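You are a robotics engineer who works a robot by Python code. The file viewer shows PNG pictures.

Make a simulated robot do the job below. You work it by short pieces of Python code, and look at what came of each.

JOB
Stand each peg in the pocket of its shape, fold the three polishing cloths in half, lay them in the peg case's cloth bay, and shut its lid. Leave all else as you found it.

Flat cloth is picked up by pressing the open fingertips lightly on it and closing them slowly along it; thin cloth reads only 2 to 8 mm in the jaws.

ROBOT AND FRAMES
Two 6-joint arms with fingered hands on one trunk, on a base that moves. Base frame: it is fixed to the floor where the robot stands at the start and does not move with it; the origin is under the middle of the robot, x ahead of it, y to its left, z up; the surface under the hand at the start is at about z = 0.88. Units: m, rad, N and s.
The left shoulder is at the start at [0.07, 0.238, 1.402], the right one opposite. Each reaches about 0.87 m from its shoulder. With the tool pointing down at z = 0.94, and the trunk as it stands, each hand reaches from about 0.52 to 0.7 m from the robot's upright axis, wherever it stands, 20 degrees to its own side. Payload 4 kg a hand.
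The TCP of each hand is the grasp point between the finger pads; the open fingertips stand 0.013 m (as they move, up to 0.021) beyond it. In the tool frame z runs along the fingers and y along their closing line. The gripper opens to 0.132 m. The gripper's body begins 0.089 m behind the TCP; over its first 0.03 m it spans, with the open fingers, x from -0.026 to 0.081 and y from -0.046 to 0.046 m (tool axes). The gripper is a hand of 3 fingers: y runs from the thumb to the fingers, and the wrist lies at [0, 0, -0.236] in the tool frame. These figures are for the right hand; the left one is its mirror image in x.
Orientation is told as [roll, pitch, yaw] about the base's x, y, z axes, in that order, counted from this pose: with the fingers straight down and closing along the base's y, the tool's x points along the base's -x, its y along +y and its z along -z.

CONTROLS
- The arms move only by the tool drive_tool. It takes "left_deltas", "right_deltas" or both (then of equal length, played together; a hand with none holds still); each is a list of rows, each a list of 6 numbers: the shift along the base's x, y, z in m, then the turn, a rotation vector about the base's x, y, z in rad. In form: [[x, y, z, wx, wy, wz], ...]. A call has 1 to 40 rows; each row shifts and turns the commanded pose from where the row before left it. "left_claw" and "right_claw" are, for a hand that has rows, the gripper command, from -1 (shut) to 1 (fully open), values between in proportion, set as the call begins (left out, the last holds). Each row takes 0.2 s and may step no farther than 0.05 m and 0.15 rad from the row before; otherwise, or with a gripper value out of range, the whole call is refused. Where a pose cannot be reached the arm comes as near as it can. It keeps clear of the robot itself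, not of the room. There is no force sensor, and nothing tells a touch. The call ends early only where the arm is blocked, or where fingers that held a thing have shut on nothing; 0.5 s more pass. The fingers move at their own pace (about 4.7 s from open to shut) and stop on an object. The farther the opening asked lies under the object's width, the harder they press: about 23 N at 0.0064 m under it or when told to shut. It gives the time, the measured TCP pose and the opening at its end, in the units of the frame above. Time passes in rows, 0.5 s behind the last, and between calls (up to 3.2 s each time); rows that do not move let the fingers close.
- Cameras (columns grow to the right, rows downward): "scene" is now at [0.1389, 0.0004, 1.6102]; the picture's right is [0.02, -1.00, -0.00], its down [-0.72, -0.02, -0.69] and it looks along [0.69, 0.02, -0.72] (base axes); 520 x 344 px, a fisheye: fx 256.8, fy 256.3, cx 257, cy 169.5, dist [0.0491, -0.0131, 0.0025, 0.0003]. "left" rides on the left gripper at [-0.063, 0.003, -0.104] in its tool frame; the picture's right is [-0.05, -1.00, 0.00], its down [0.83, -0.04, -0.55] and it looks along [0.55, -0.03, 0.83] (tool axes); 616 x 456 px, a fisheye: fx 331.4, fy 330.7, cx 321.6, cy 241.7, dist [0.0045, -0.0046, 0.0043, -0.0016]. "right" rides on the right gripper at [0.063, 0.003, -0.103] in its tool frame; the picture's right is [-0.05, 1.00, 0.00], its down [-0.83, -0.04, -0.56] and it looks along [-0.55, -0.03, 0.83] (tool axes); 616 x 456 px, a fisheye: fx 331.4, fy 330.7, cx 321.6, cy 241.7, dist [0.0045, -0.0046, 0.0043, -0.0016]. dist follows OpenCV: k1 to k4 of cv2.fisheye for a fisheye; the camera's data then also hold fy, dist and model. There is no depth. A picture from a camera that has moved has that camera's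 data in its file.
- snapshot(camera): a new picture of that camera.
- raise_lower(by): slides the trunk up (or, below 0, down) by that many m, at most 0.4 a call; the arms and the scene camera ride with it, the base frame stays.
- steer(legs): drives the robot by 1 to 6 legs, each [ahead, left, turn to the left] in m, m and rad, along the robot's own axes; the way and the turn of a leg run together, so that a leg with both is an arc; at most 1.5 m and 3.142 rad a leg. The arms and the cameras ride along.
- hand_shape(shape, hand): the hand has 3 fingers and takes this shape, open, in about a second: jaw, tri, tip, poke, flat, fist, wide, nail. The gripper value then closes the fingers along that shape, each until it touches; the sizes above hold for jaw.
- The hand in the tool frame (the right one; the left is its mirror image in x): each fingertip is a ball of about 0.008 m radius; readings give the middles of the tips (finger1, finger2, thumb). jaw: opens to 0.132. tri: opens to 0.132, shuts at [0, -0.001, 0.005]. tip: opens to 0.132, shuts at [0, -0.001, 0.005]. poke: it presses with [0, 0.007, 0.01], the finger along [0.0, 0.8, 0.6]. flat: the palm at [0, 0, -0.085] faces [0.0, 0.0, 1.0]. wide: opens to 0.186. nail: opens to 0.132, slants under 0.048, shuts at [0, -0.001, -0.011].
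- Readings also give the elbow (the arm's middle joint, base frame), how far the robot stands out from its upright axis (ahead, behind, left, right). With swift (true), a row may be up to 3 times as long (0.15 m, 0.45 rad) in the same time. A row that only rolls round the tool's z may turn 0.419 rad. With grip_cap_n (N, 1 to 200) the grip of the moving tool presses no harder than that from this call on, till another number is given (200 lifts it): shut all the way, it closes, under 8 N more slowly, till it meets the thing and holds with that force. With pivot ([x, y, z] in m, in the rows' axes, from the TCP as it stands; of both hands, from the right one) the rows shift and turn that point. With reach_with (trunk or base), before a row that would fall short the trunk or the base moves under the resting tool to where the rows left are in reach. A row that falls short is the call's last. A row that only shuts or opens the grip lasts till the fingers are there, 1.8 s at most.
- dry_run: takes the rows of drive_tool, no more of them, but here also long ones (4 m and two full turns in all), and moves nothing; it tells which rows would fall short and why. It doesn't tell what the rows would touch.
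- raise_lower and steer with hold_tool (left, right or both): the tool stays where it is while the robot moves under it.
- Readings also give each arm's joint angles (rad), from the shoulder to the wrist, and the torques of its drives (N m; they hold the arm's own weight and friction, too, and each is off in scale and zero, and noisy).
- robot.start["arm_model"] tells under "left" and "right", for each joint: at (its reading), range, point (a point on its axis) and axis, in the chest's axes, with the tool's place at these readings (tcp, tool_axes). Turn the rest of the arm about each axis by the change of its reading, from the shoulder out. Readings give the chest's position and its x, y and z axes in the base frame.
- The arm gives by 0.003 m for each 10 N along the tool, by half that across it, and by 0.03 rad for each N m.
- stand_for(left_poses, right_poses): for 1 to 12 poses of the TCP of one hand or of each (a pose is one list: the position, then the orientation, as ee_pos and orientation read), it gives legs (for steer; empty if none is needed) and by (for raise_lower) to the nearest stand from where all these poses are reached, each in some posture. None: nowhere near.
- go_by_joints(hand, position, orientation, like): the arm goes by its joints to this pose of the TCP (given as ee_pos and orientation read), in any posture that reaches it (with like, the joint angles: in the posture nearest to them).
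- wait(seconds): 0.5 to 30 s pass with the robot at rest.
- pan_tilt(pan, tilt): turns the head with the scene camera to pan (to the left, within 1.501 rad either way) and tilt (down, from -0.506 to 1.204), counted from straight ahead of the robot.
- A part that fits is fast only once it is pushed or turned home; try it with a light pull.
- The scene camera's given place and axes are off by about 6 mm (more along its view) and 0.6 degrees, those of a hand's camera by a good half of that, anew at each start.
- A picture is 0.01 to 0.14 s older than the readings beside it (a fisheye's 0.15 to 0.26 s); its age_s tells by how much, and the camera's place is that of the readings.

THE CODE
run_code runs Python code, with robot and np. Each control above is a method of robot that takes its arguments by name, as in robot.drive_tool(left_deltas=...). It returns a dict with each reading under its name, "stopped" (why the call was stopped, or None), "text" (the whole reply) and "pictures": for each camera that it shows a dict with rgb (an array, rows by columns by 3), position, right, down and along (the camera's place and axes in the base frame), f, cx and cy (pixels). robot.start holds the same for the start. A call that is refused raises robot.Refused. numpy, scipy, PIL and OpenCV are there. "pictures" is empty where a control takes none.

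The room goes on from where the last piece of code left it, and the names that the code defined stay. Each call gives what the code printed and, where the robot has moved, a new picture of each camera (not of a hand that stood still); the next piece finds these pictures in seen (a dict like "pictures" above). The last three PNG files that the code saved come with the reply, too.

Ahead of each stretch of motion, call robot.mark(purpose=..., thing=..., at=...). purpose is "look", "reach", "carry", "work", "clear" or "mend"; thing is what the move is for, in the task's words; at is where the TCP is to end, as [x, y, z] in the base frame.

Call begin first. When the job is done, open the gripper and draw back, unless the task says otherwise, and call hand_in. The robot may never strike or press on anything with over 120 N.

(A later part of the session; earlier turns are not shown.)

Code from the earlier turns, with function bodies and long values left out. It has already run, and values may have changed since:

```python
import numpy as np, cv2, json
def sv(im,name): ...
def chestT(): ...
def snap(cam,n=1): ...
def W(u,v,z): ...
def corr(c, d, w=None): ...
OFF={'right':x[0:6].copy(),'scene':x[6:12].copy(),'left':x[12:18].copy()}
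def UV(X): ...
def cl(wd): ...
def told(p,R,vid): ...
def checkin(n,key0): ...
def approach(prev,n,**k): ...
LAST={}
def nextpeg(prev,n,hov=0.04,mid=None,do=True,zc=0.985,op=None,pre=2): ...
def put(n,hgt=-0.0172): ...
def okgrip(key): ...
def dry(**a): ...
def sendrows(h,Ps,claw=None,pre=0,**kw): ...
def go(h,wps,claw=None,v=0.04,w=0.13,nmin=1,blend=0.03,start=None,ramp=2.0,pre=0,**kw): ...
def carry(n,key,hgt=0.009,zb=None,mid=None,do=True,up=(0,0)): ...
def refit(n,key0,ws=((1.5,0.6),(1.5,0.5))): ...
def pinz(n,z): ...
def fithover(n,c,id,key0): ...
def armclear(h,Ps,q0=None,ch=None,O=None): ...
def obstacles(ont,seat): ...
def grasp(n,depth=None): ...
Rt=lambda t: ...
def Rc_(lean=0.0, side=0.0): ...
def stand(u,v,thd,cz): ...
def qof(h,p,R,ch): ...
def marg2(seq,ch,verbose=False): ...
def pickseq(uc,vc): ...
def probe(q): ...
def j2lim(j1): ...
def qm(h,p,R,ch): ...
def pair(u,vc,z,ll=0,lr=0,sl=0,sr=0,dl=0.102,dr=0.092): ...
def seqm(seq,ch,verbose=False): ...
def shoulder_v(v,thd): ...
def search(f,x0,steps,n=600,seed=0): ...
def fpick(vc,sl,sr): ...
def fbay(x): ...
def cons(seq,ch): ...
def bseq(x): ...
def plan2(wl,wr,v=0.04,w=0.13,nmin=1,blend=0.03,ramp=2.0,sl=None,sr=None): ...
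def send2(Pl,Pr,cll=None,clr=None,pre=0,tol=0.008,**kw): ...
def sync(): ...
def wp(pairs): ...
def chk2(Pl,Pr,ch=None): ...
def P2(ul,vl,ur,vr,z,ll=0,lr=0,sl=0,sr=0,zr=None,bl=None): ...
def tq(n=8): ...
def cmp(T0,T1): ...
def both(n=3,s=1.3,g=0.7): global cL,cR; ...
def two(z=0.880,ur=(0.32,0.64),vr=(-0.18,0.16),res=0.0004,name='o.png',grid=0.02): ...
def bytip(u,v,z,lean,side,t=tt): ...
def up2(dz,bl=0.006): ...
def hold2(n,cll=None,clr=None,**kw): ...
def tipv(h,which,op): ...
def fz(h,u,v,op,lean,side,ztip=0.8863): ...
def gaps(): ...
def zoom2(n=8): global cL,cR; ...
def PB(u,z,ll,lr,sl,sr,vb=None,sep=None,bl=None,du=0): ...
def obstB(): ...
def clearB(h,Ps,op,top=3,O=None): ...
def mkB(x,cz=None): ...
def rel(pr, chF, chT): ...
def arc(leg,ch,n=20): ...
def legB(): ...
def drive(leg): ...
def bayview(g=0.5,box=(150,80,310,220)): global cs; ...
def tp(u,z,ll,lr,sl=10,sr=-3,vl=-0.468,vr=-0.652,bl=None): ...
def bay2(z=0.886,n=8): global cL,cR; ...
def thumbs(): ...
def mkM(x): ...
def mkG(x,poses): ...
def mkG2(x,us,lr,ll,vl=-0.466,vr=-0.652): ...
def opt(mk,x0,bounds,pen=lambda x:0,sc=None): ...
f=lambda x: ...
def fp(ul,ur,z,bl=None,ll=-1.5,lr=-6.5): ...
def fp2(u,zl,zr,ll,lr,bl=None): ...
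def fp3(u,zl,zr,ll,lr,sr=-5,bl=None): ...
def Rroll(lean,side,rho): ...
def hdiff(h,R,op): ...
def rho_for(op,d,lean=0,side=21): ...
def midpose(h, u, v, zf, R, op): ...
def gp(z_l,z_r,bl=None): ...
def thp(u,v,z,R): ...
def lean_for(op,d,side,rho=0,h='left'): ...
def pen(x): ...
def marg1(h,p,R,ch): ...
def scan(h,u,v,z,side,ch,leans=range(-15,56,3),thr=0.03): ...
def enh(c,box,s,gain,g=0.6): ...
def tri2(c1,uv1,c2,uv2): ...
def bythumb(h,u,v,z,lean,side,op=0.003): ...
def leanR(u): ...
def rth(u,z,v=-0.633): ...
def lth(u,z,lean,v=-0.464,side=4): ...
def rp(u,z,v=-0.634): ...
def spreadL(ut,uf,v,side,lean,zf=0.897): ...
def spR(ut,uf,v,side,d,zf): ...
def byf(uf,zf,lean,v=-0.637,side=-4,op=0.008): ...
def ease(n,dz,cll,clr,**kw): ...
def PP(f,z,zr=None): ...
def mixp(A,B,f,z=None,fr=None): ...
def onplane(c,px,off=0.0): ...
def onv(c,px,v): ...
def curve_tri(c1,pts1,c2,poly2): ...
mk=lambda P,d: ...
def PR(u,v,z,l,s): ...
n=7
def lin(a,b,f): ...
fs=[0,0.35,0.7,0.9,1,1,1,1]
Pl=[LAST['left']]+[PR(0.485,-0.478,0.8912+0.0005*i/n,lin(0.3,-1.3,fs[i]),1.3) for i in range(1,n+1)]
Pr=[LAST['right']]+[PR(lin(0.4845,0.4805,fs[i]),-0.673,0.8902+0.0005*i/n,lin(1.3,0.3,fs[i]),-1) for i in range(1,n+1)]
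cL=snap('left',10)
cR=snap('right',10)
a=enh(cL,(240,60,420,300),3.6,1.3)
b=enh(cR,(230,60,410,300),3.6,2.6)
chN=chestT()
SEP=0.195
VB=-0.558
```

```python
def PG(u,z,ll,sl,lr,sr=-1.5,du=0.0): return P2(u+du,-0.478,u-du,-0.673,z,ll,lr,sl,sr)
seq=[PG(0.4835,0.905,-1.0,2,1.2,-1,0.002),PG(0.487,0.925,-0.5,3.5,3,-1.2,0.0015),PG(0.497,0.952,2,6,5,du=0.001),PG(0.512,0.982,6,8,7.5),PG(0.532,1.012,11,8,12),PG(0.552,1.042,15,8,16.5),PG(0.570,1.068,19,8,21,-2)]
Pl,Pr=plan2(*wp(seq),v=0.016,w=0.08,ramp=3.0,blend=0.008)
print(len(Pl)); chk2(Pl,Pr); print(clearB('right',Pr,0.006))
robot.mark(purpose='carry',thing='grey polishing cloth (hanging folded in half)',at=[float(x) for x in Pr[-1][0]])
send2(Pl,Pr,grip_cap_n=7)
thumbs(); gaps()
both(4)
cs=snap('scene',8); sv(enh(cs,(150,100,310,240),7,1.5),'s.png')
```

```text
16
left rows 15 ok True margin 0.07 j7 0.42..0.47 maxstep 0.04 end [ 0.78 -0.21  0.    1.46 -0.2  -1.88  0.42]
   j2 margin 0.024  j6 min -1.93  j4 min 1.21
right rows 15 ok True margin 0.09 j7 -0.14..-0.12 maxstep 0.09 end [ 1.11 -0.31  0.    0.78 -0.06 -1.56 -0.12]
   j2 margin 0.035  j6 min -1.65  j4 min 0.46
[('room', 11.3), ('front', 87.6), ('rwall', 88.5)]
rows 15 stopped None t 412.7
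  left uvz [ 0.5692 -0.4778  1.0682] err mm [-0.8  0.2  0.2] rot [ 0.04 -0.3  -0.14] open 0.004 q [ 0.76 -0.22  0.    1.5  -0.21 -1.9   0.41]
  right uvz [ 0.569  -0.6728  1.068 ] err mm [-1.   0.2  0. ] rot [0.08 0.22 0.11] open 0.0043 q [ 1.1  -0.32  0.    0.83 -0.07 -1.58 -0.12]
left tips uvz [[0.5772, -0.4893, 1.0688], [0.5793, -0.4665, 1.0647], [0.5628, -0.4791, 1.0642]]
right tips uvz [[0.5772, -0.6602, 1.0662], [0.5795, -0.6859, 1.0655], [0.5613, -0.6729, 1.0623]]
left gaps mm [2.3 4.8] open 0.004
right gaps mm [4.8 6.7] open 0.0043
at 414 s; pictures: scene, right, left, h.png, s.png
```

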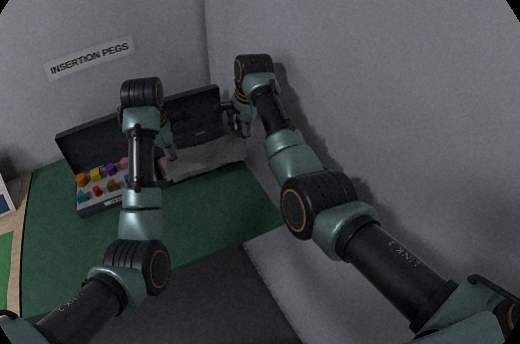

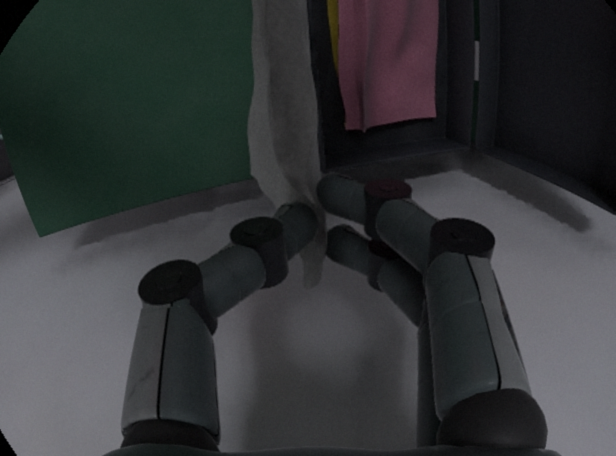

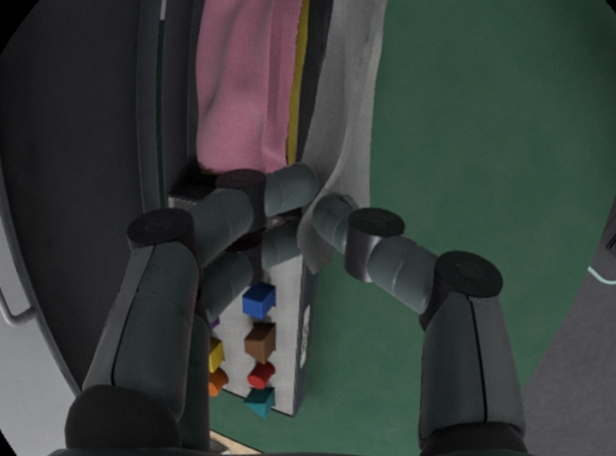

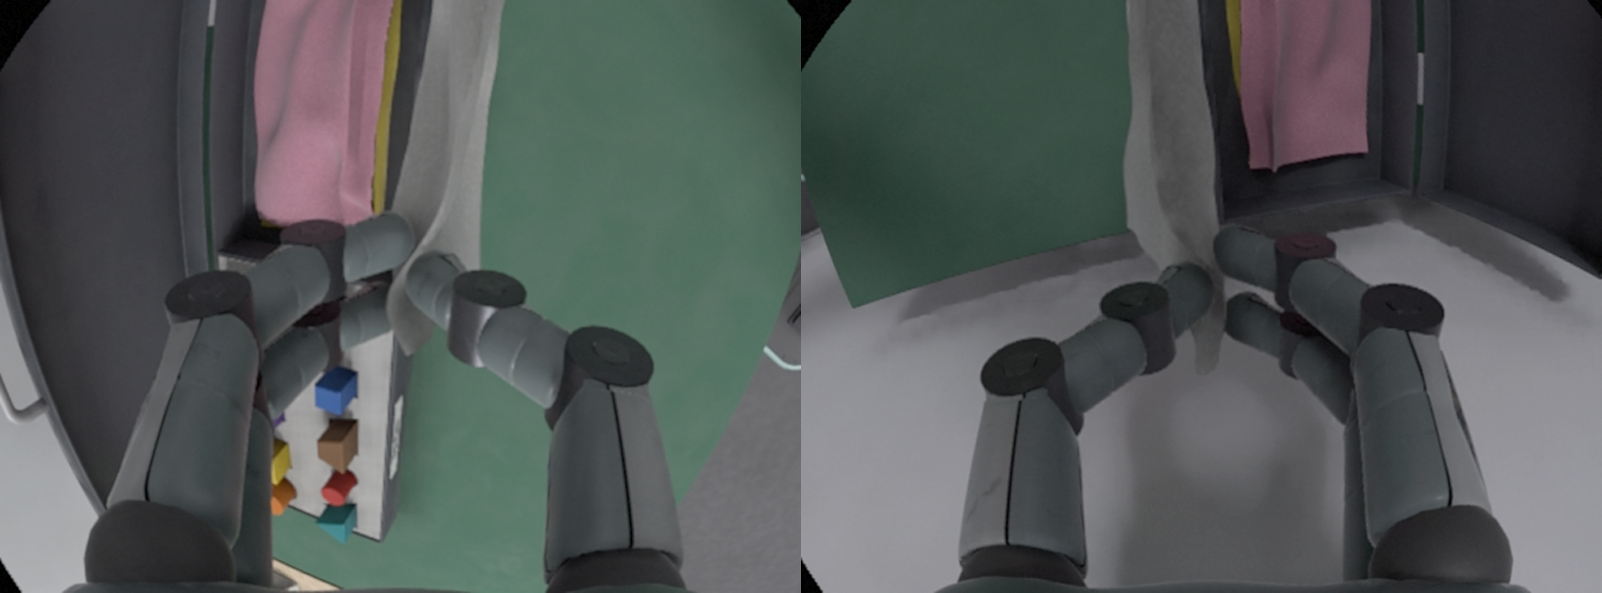

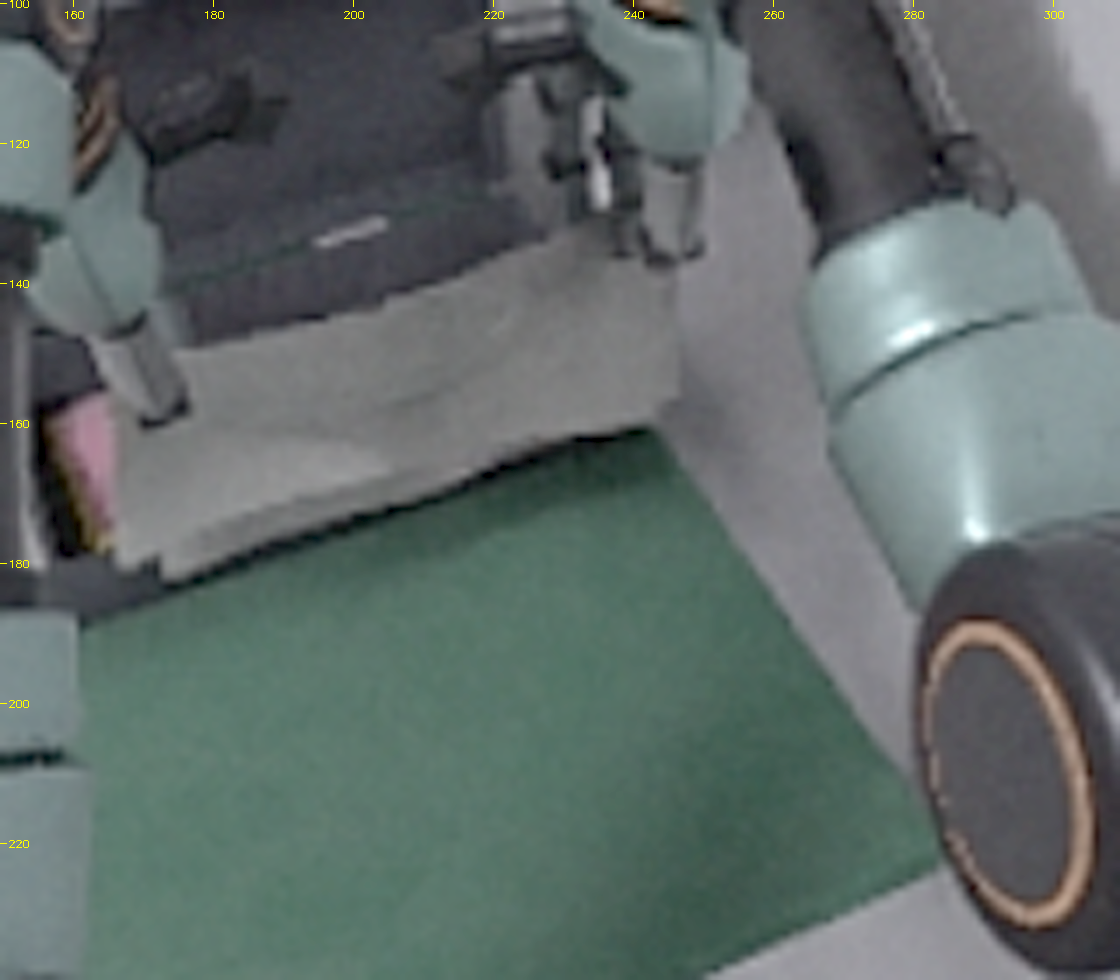

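```python
cs=snap('scene',20); csc=corr(cs,OFF['scene'])
im=enh(cs,(155,125,255,195),12,1.7); sv(im,'s.png')
for nm,pts,off in (('near',[(166,181.5),(175,177.5),(185,172),(200,168.5),(215,165.5),(228,162),(246.5,156.5)],-0.003),('far',[(172.5,183),(185,178.5),(200,173),(215,167.5)],0.004)):
    for px in pts:
        X,s=onplane(csc,px,off); print(nm,px,np.round(UV(X),3),round(s,3),'below TCP',round(1.068-X[2],3))
```

```text
near (166, 181.5) [ 0.566 -0.436  0.966] -0.041 below TCP 0.102
near (175, 177.5) [ 0.566 -0.465  0.969] -0.012 below TCP 0.099
near (185, 172) [ 0.566 -0.498  0.977] 0.021 below TCP 0.091
near (200, 168.5) [ 0.566 -0.545  0.971] 0.067 below TCP 0.097
near (215, 165.5) [ 0.566 -0.593  0.962] 0.115 below TCP 0.106
near (228, 162) [ 0.566 -0.636  0.958] 0.158 below TCP 0.11
near (246.5, 156.5) [ 0.566 -0.7    0.954] 0.222 below TCP 0.114
far (172.5, 183) [ 0.573 -0.453  0.943] -0.024 below TCP 0.125
far (185, 178.5) [ 0.573 -0.494  0.944] 0.016 below TCP 0.124
far (200, 173) [ 0.573 -0.543  0.945] 0.066 below TCP 0.123
far (215, 167.5) [ 0.573 -0.594  0.946] 0.116 below TCP 0.122
at 414 s; pictures: s.png
```

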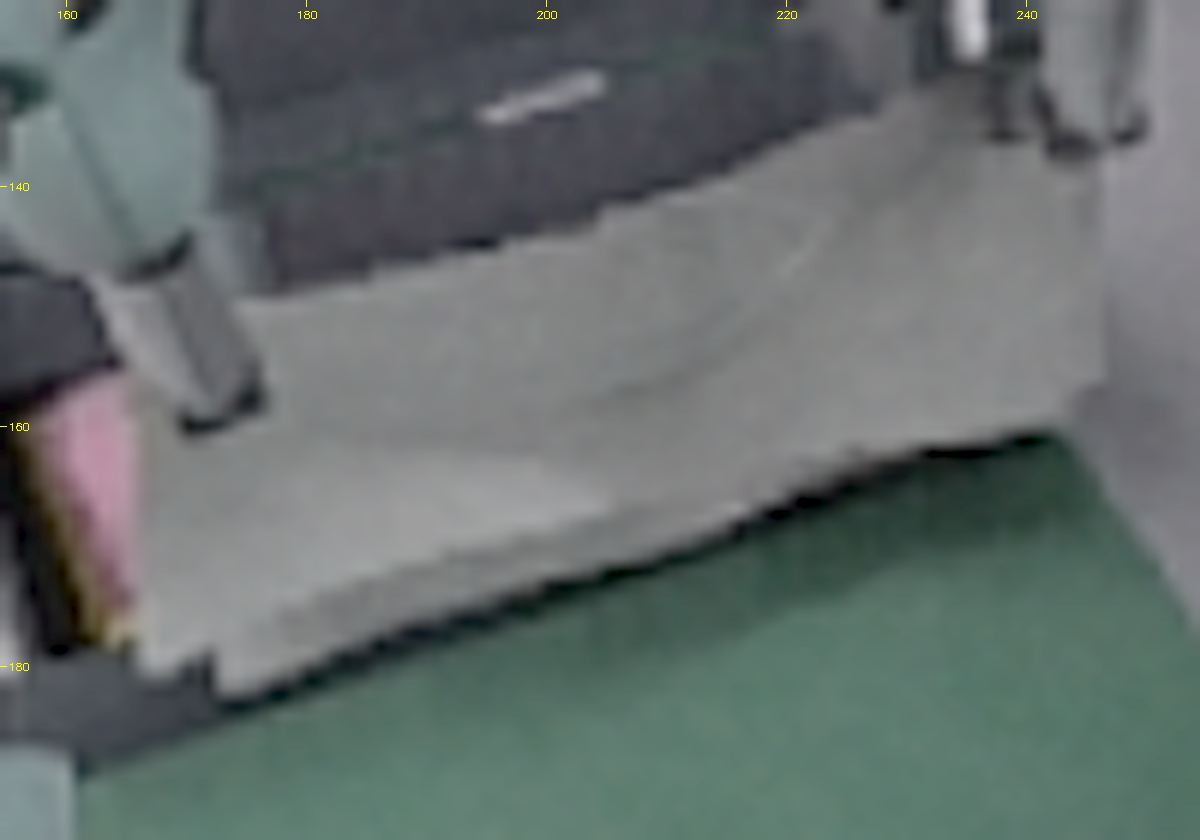

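```python
SB=(0.033,-0.367,-19.9)
chB=stand(*SB,1.3173)
E=rel(LAST,chestT(),chB)
for h in E: print(h,np.round(UV(E[h][0]),3))
robot.mark(purpose='carry',thing='grey polishing cloth to the cloth bay',at=[float(x) for x in E['right'][0]])
drive([legB()])
gaps(); both(4,1.3,0.5)
cs=snap('scene',12); sv(enh(cs,(140,90,300,230),7,1.6),'s.png')
bay2(0.9235)
```

```text
left [ 0.703 -0.442  1.07 ]
right [ 0.708 -0.637  1.071]
stopped None t 415.6 stand [ 0.0346 -0.366   0.    ] theta -19.71
  left [ 0.7066 -0.4408  1.068 ] 0.004 [ 18.9  -8.  -76.9]
  right [ 0.7122 -0.6357  1.0678] 0.0043 [ 20.8   2.1 -76.7]
left gaps mm [2.3 4.8] open 0.004
right gaps mm [4.8 6.7] open 0.0043
at 417 s; pictures: scene, right, left, h.png, s.png, o.png
```

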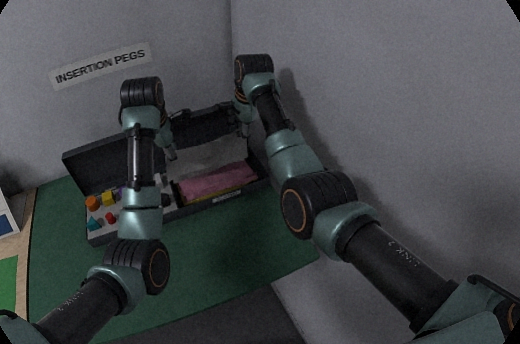

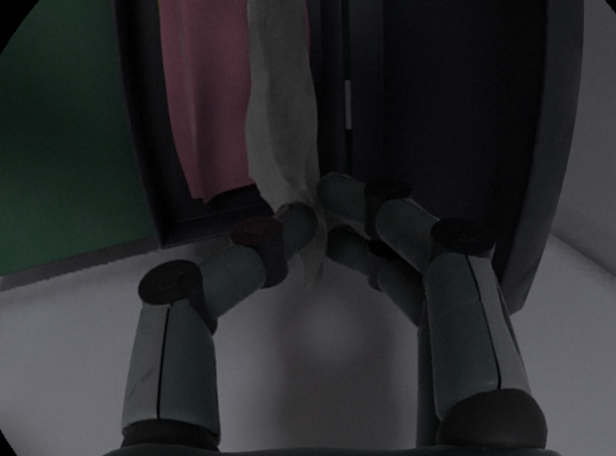

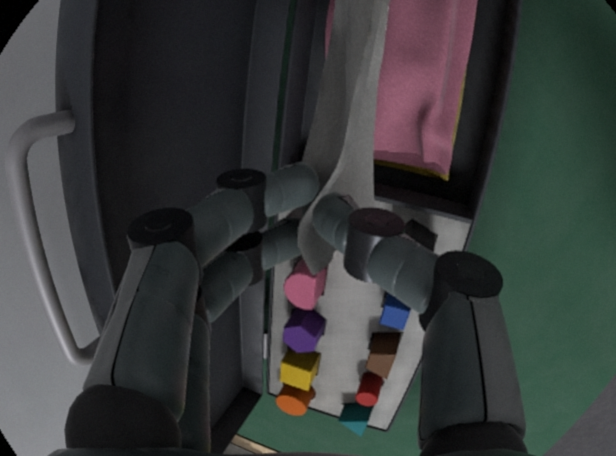

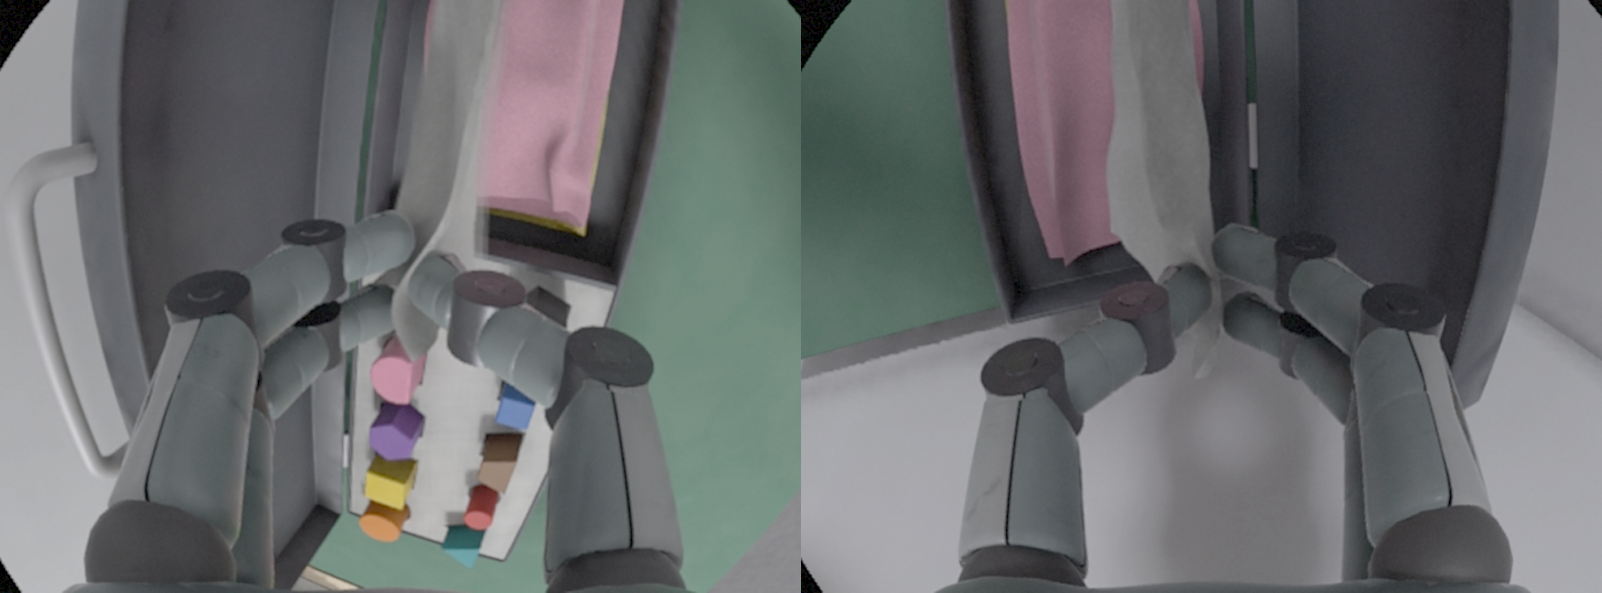

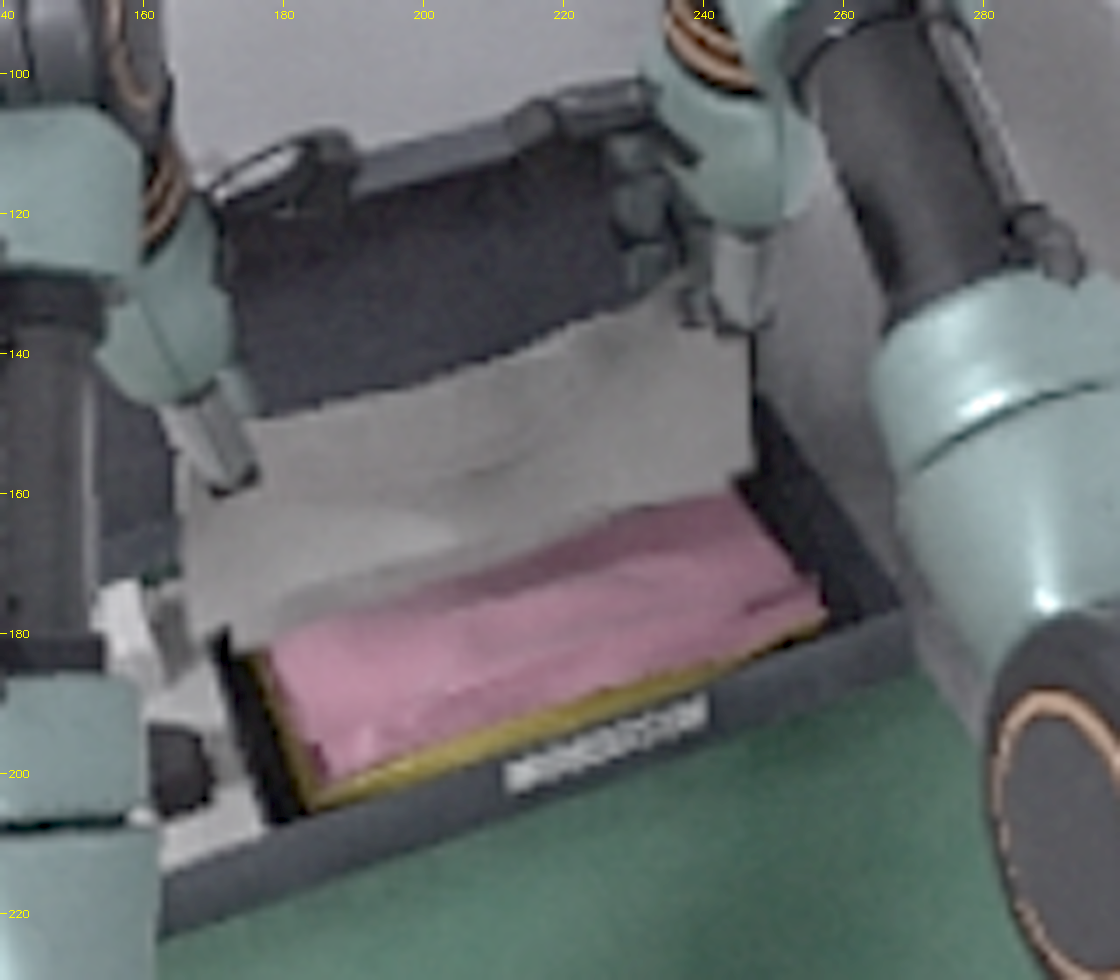

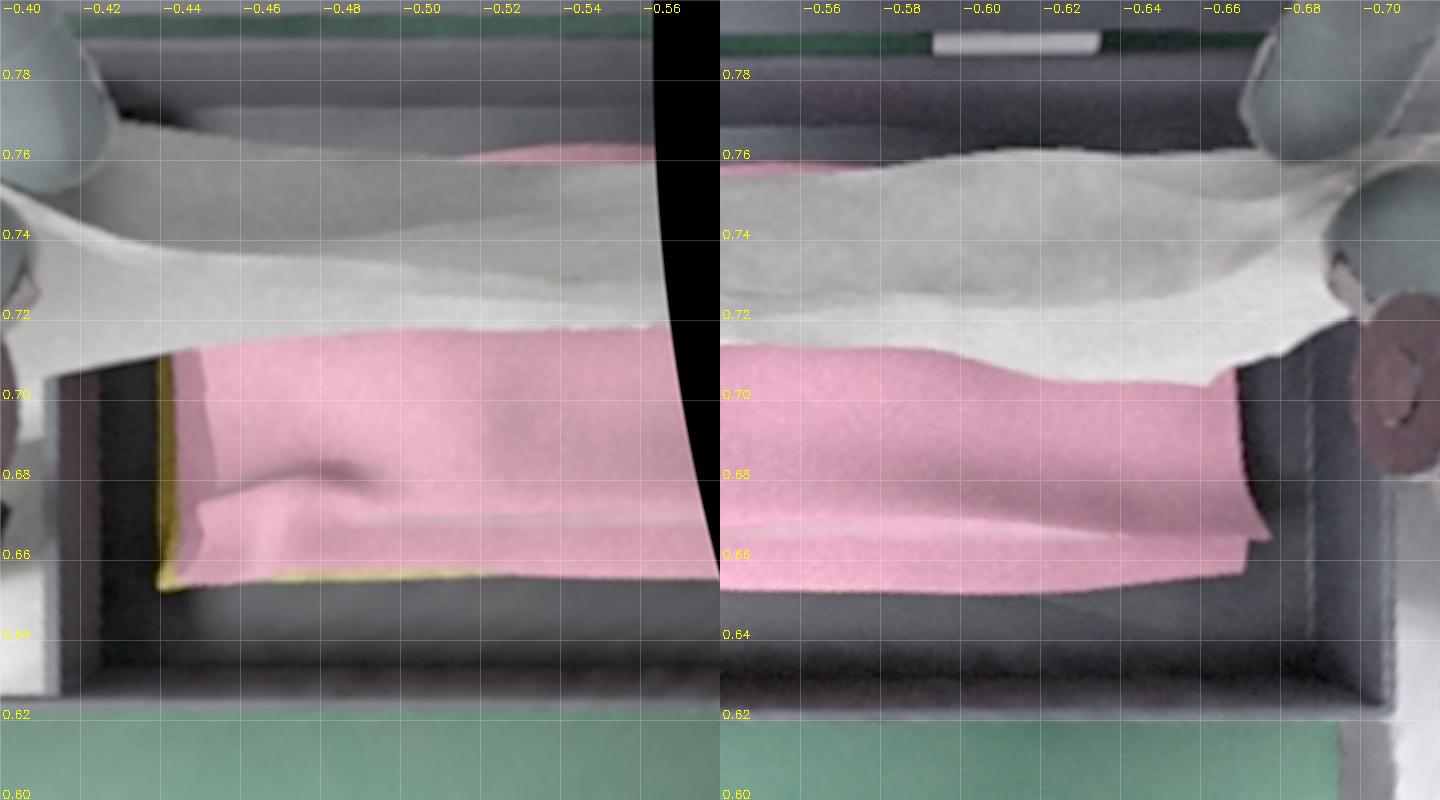

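```python
VB=-0.564; SEP=0.195; chN=chestT()
A1=[PB(0.744,1.052,26,35,8,-3),PB(0.763,1.030,31,41,8,-3),PB(0.765,1.014,31,42,8,-3)]
Pl,Pr=plan2(*wp(A1),v=0.012,w=0.06,ramp=3.0,blend=0.015)
print(len(Pl)); chk2(Pl,Pr)
cl_=clearB('left',Pl,0.004); cr_=clearB('right',Pr,0.005); print(cl_,cr_)
if cl_[0][1]>6 and cr_[0][1]>6:
    robot.mark(purpose='carry',thing='grey polishing cloth into the cloth bay',at=[float(x) for x in W(0.665,VB-SEP/2,0.937)])
    send2(Pl,Pr)
    gaps(); both(4,1.3,0.5)
    cs=snap('scene',12); sv(enh(cs,(160,125,270,210),10,1.8),'s.png')
    bay2(0.90)
```

```text
12
left rows 11 ok True margin 0.12 j7 0.42..0.44 maxstep 0.06 end [ 0.73 -0.23  0.    1.28 -0.29 -1.47  0.44]
   j2 margin 0.057  j6 min -1.89  j4 min 1.28
right rows 11 ok True margin 0.09 j7 -0.17..-0.12 maxstep 0.07 end [ 0.91 -0.27  0.    0.86  0.01 -1.07 -0.17]
   j2 margin 0.049  j6 min -1.57  j4 min 0.80
[('lidtop', 7.5), ('handle', 24.7), ('lidback', 27.8)] [('lidright', 15.3), ('lidtop', 16.9), ('room', 20.8)]
rows 11 stopped None t 420.1
  left uvz [ 0.7652 -0.4663  1.0142] err mm [0.2 0.2 0.2] rot [-0.1   0.1  -0.14] open 0.004 q [ 0.73 -0.23  0.    1.3  -0.28 -1.48  0.43]
  right uvz [ 0.7652 -0.661   1.0136] err mm [ 0.2  0.5 -0.4] rot [-0.08 -0.01  0.33] open 0.0043 q [ 0.9  -0.27  0.    0.89  0.   -1.08 -0.18]
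left gaps mm [2.3 4.8] open 0.004
right gaps mm [4.8 6.7] open 0.0043
at 421 s; pictures: scene, right, left, h.png, s.png, o.png
```

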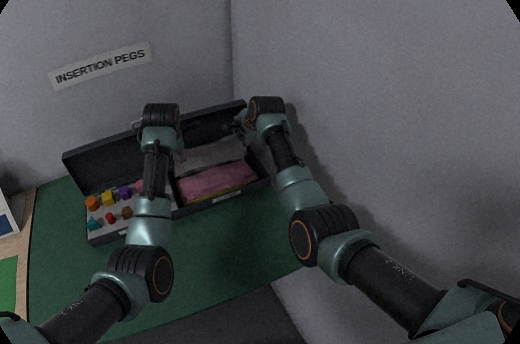

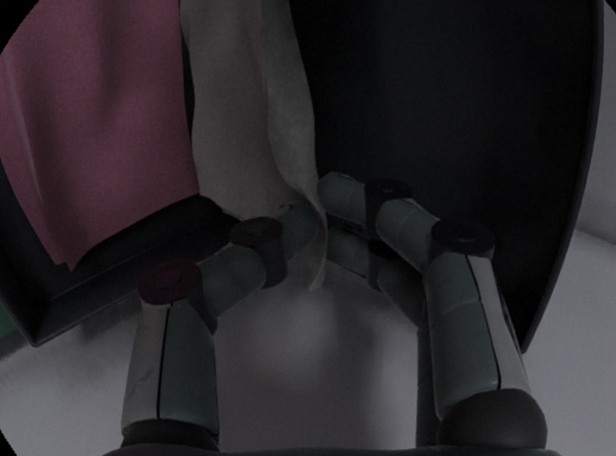

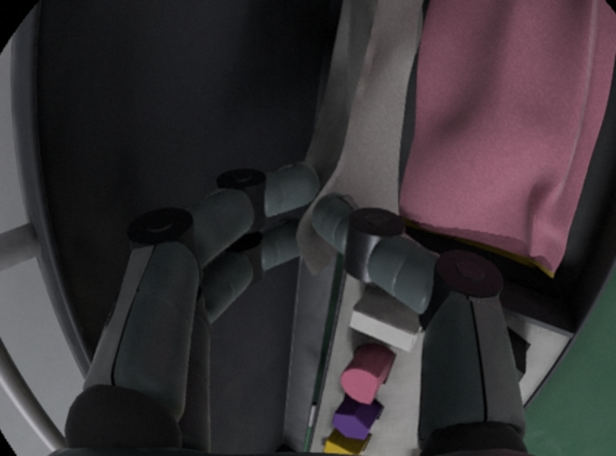

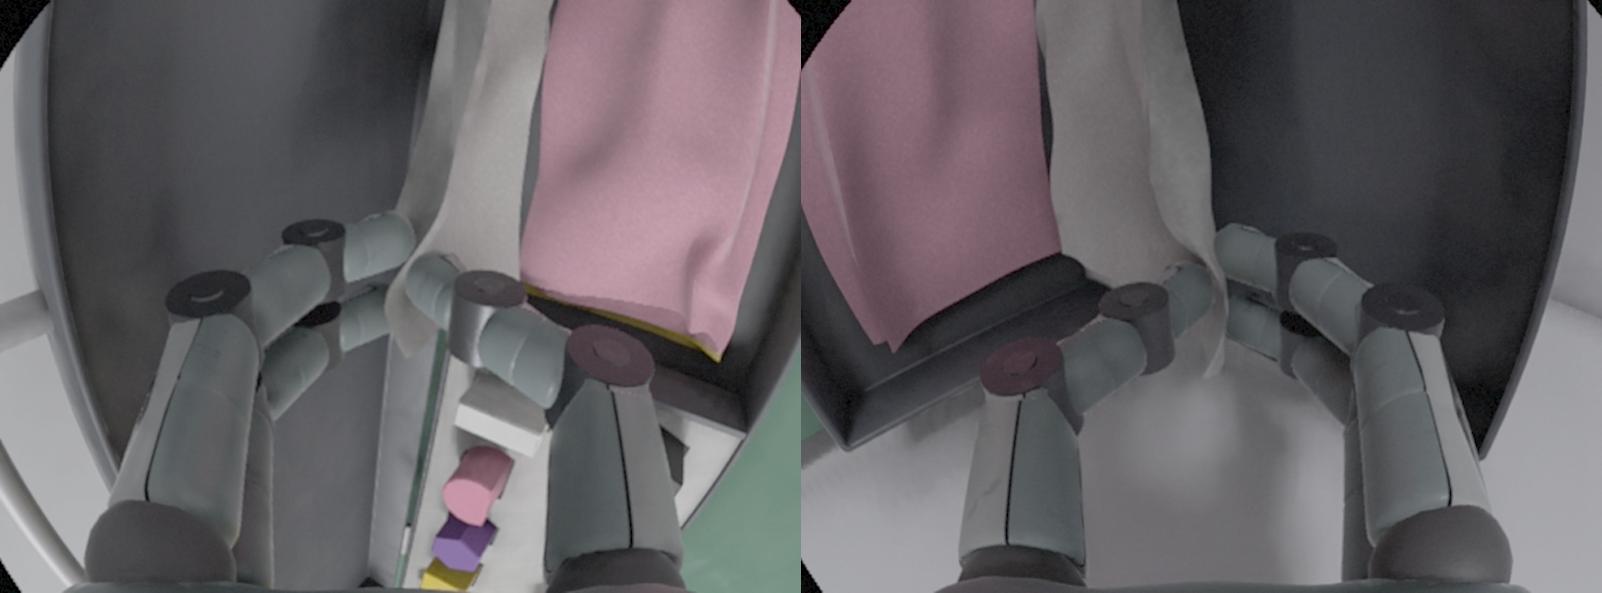

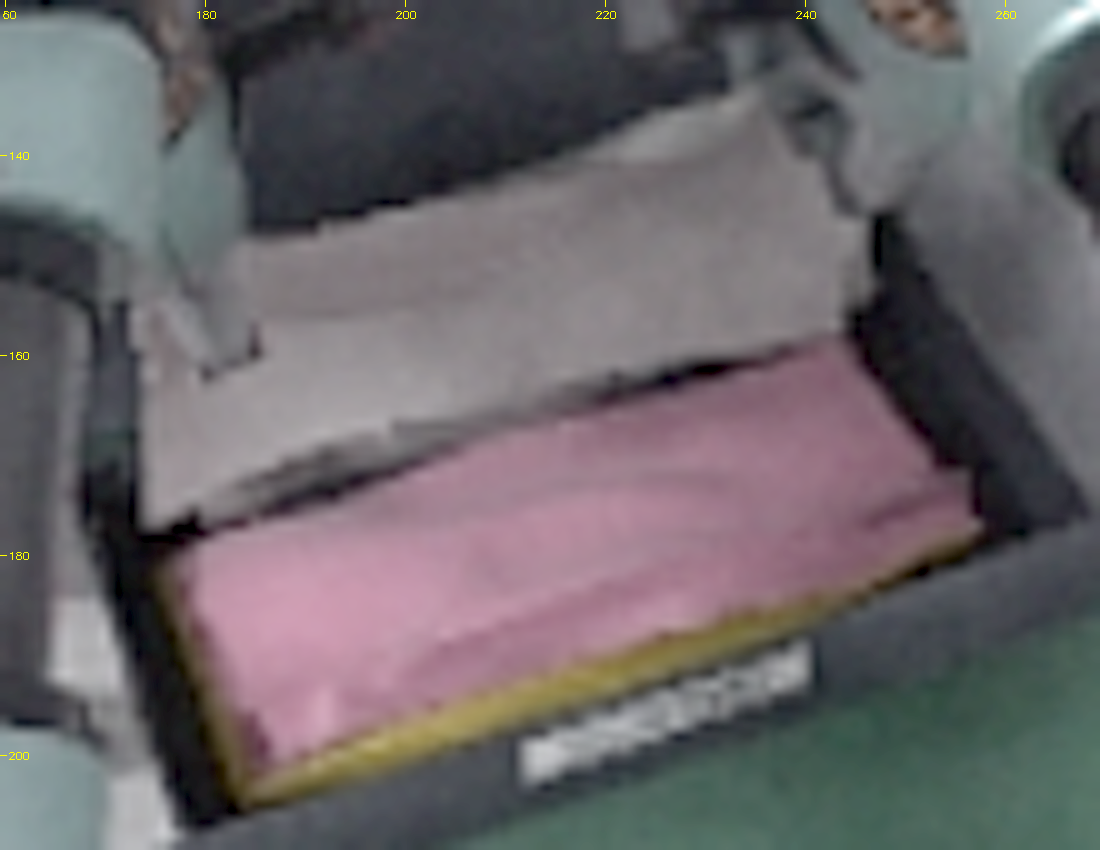

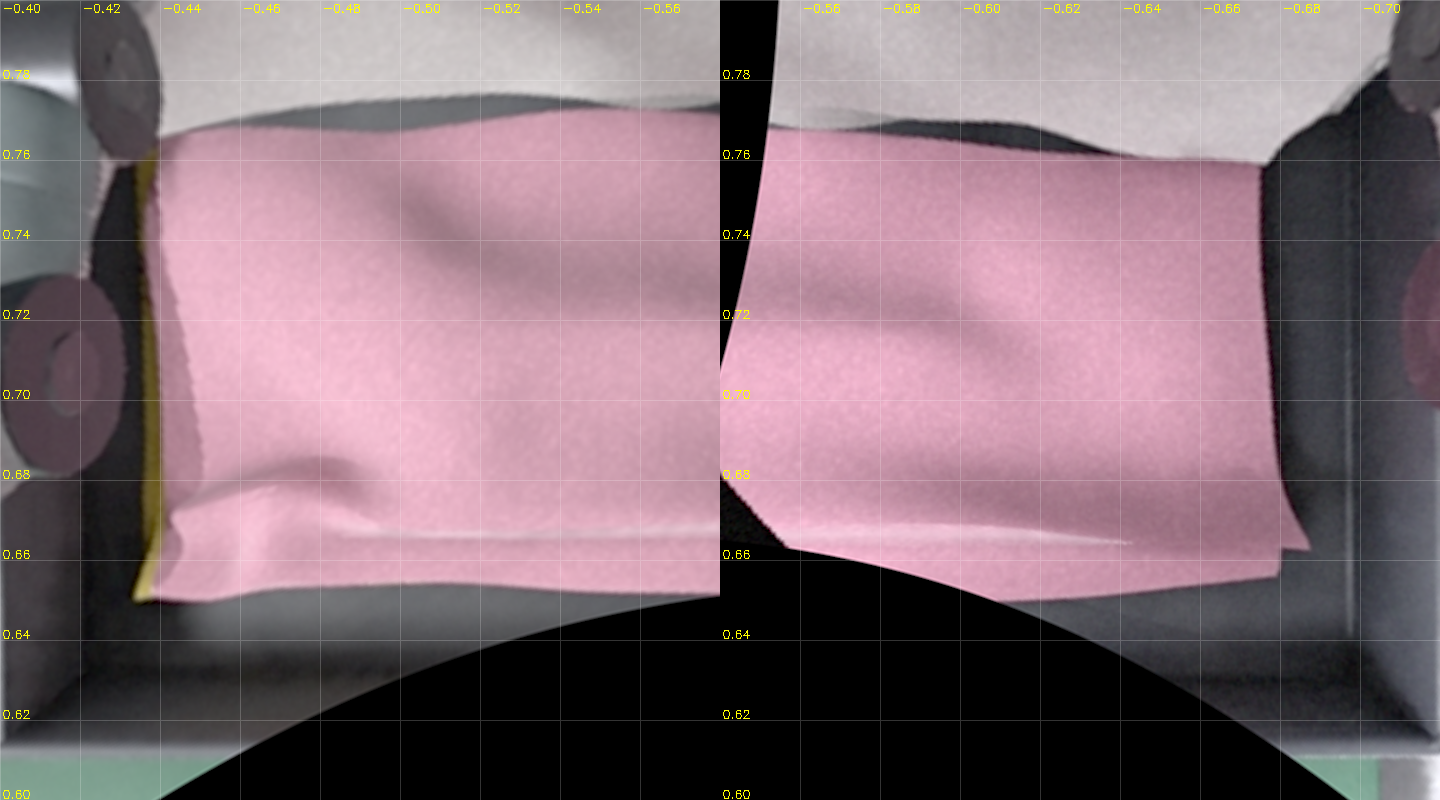

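```python
A2=[PB(0.762,1.005,29,41,8,-3),PB(0.757,0.996,27,39,8,-3),PB(0.749,0.988,24,37,8,-3),PB(0.730,0.974,20,33,8,-3),PB(0.708,0.959,15,27,8,-3),PB(0.686,0.947,10,21,8,-3),PB(0.666,0.938,6,16,8,-3)]
Ql,Qr=plan2(*wp(A2),v=0.009,w=0.05,ramp=2.0,blend=0.008)
print(len(Ql)); chk2(Ql,Qr)
print(clearB('left',Ql,0.004),clearB('right',Qr,0.005))
robot.mark(purpose='work',thing='grey polishing cloth (lay it down folded in the bay)',at=[float(x) for x in W(0.666,VB-SEP/2,0.938)])
send2(Ql,Qr)
gaps(); thumbs(); both(4,1.3,0.5)
cs=snap('scene',12); sv(enh(cs,(160,135,270,215),10,1.8),'s.png')
bay2(0.90)
```

```text
17
left rows 16 ok True margin 0.17 j7 0.44..0.45 maxstep 0.03 end [ 0.68 -0.21  0.    1.23 -0.09 -1.76  0.45]
   j2 margin 0.062  j6 min -1.76  j4 min 1.22
right rows 16 ok True margin 0.14 j7 -0.17..-0.16 maxstep 0.03 end [ 0.87 -0.26  0.    0.85 -0.07 -1.47 -0.16]
   j2 margin 0.064  j6 min -1.47  j4 min 0.83
[('lidtop', 9.2), ('front', 22.1), ('handle', 25.8)] [('lidright', 15.3), ('front', 17.8), ('room', 18.6)]
rows 16 stopped None t 424.3
  left uvz [ 0.6655 -0.4661  0.939 ] err mm [-0.5  0.4  1. ] rot [-0.07 -0.03 -0.18] open 0.004 q [ 0.66 -0.22  0.    1.26 -0.09 -1.78  0.44]
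  right uvz [ 0.6657 -0.6614  0.9382] err mm [-0.3  0.1  0.2] rot [-0.06 -0.11 -0.19] open 0.0043 q [ 0.86 -0.26  0.    0.89 -0.08 -1.49 -0.16]
left gaps mm [3.6 4.5] open 0.004
right gaps mm [4.8 6.7] open 0.0043
left tips uvz [[0.6731, -0.4779, 0.9378], [0.6749, -0.4551, 0.9333], [0.6577, -0.4659, 0.9356]]
right tips uvz [[0.6738, -0.6487, 0.936], [0.6759, -0.6744, 0.9347], [0.6575, -0.6614, 0.9331]]
at 424 s; pictures: scene, right, left, h.png, s.png, o.png
```

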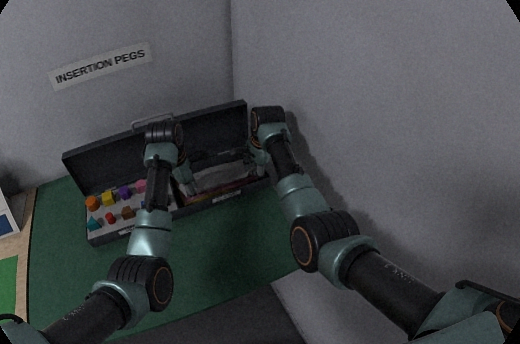

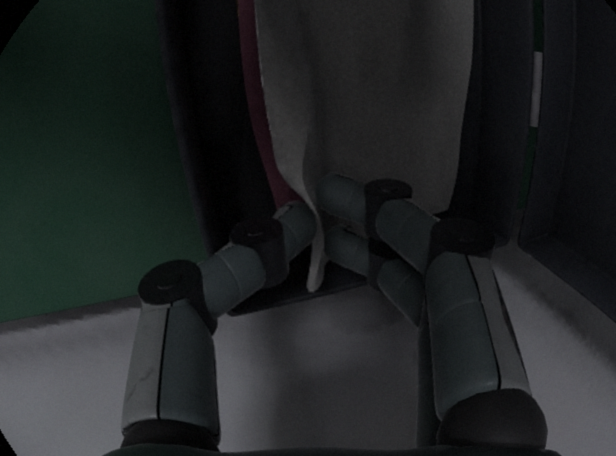

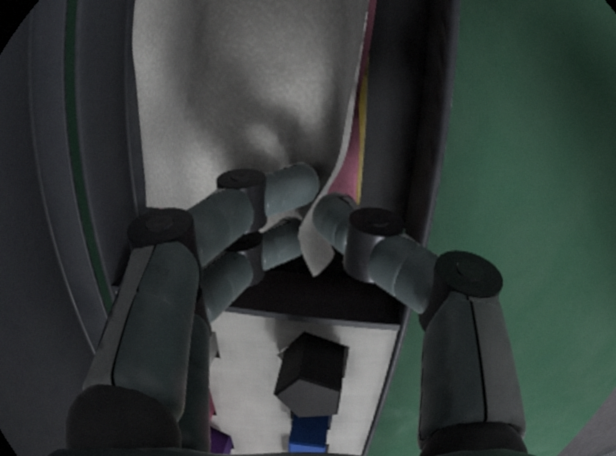

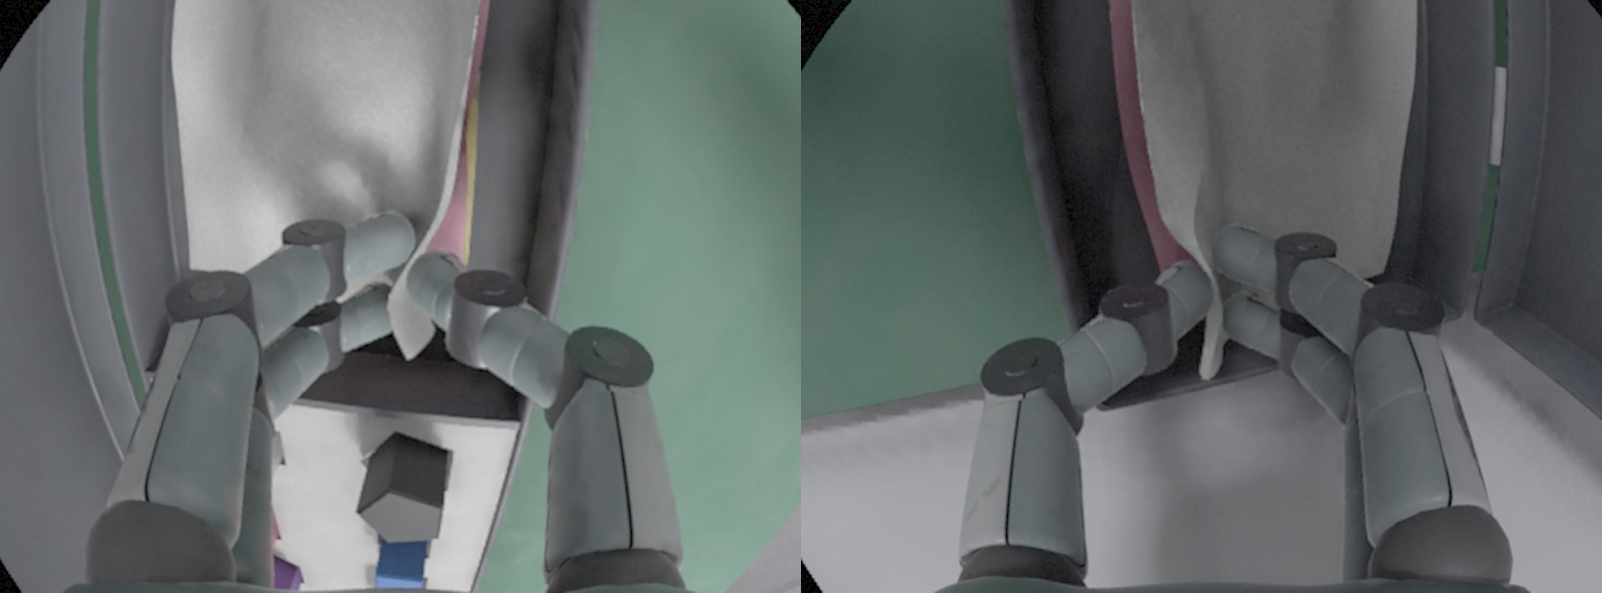

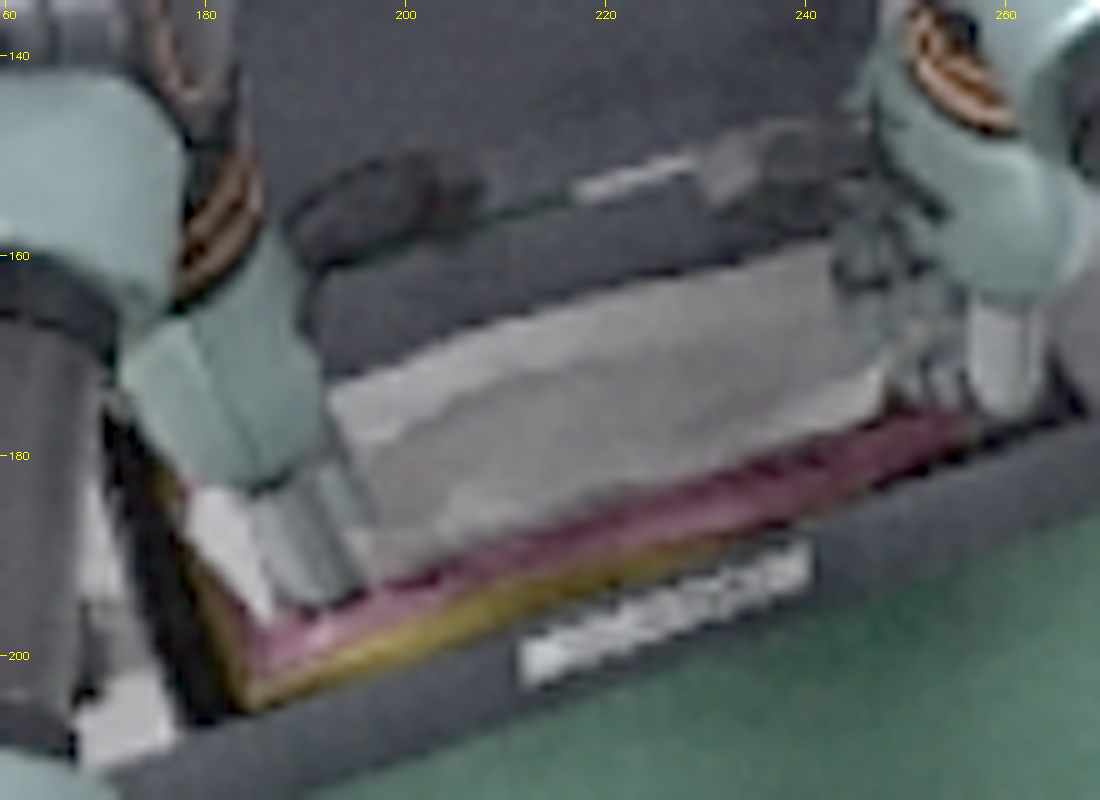

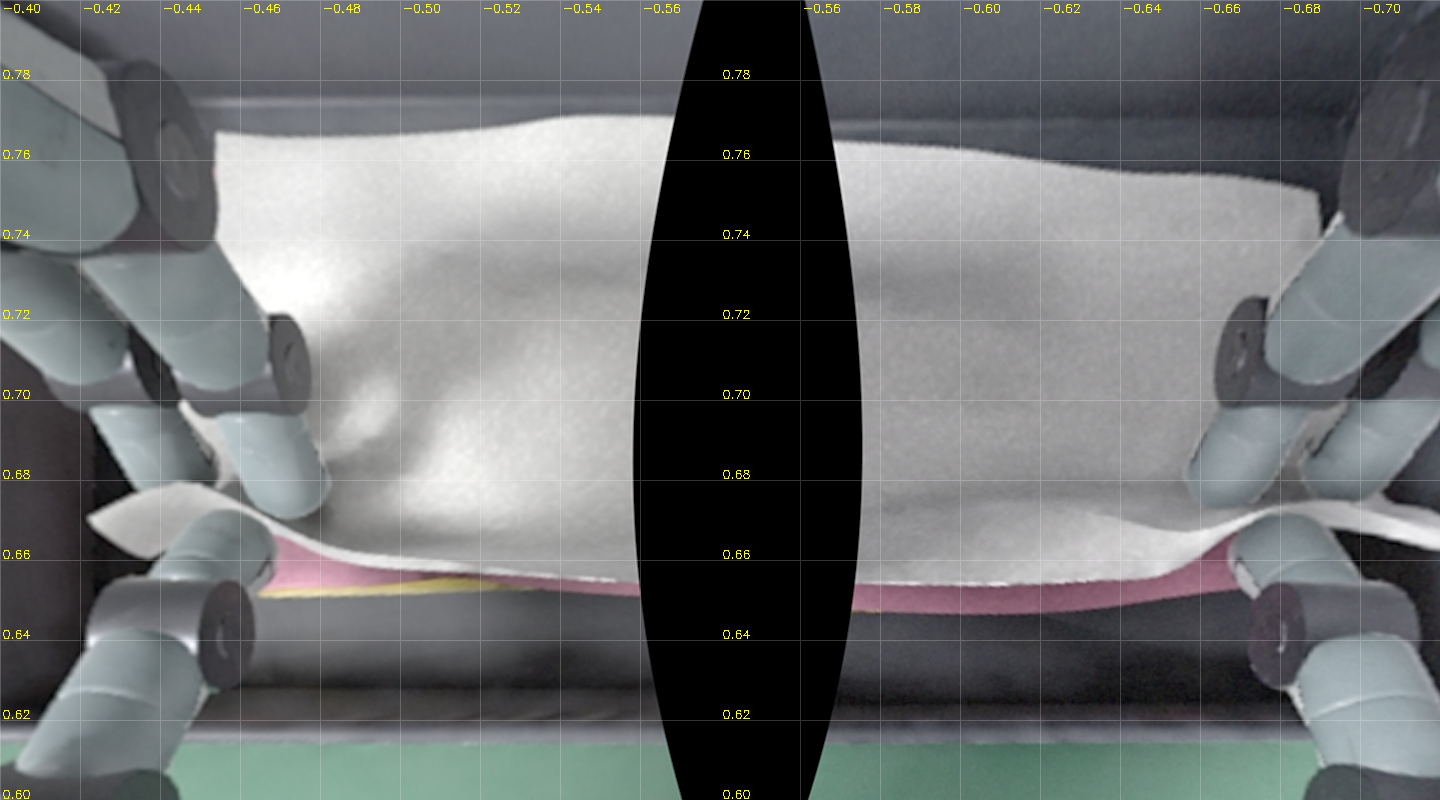

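```python
E1=P2(0.660,VB+SEP/2,0.665,VB-SEP/2,0.935,4,15,8,-3)
Ql,Qr=plan2(*wp([E1]),v=0.005,w=0.04,nmin=2)
print(clearB('left',Ql,0.022),clearB('right',Qr,0.022))
send2(Ql,Qr)
robot.mark(purpose='clear',thing='grey polishing cloth (let go)',at=[float(x) for x in LAST['right'][0]])
hold2(4,cl(0.024),cl(0.024),grip_cap_n=8)
gaps(); thumbs(); both(4,1.3,0.5)
cs=snap('scene',12); sv(enh(cs,(160,135,270,215),10,1.8),'s.png')
bay2(0.905)
```

```text
[('front', 10.2), ('board', 36.1), ('floor', 40.0)] [('front', 10.5), ('room', 18.6), ('rwall', 19.4)]
rows 2 stopped None t 425.0
  left uvz [ 0.6602 -0.4661  0.9357] err mm [0.2 0.4 0.7] rot [-0.04  0.1   0.09] open 0.004 q [ 0.67 -0.21  0.    1.24 -0.07 -1.8   0.45]
  right uvz [ 0.6647 -0.6617  0.9347] err mm [-0.3 -0.2 -0.3] rot [-0.19 -0.05 -0.01] open 0.0043 q [ 0.87 -0.26  0.    0.86 -0.08 -1.49 -0.16]
rows 4 stopped None t 426.6
  left uvz [ 0.6601 -0.4661  0.9355] err mm [0.1 0.4 0.5] rot [-0.02 -0.01  0.1 ] open 0.0234 q [ 0.67 -0.21  0.    1.24 -0.07 -1.8   0.45]
  right uvz [ 0.6649 -0.6619  0.935 ] err mm [-0.1 -0.4  0. ] rot [-0.19 -0.05 -0.01] open 0.0224 q [ 0.87 -0.26  0.    0.86 -0.08 -1.49 -0.16]
left gaps mm [25.2 27.1] open 0.0234
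right gaps mm [26.9 27.4] open 0.0224
left tips uvz [[0.6792, -0.4781, 0.9329], [0.6809, -0.4551, 0.9304], [0.6395, -0.4672, 0.93]]
right tips uvz [[0.6861, -0.6504, 0.9344], [0.6863, -0.6739, 0.9345], [0.6456, -0.6616, 0.9256]]
at 427 s; pictures: scene, right, left, h.png, s.png, o.png
```

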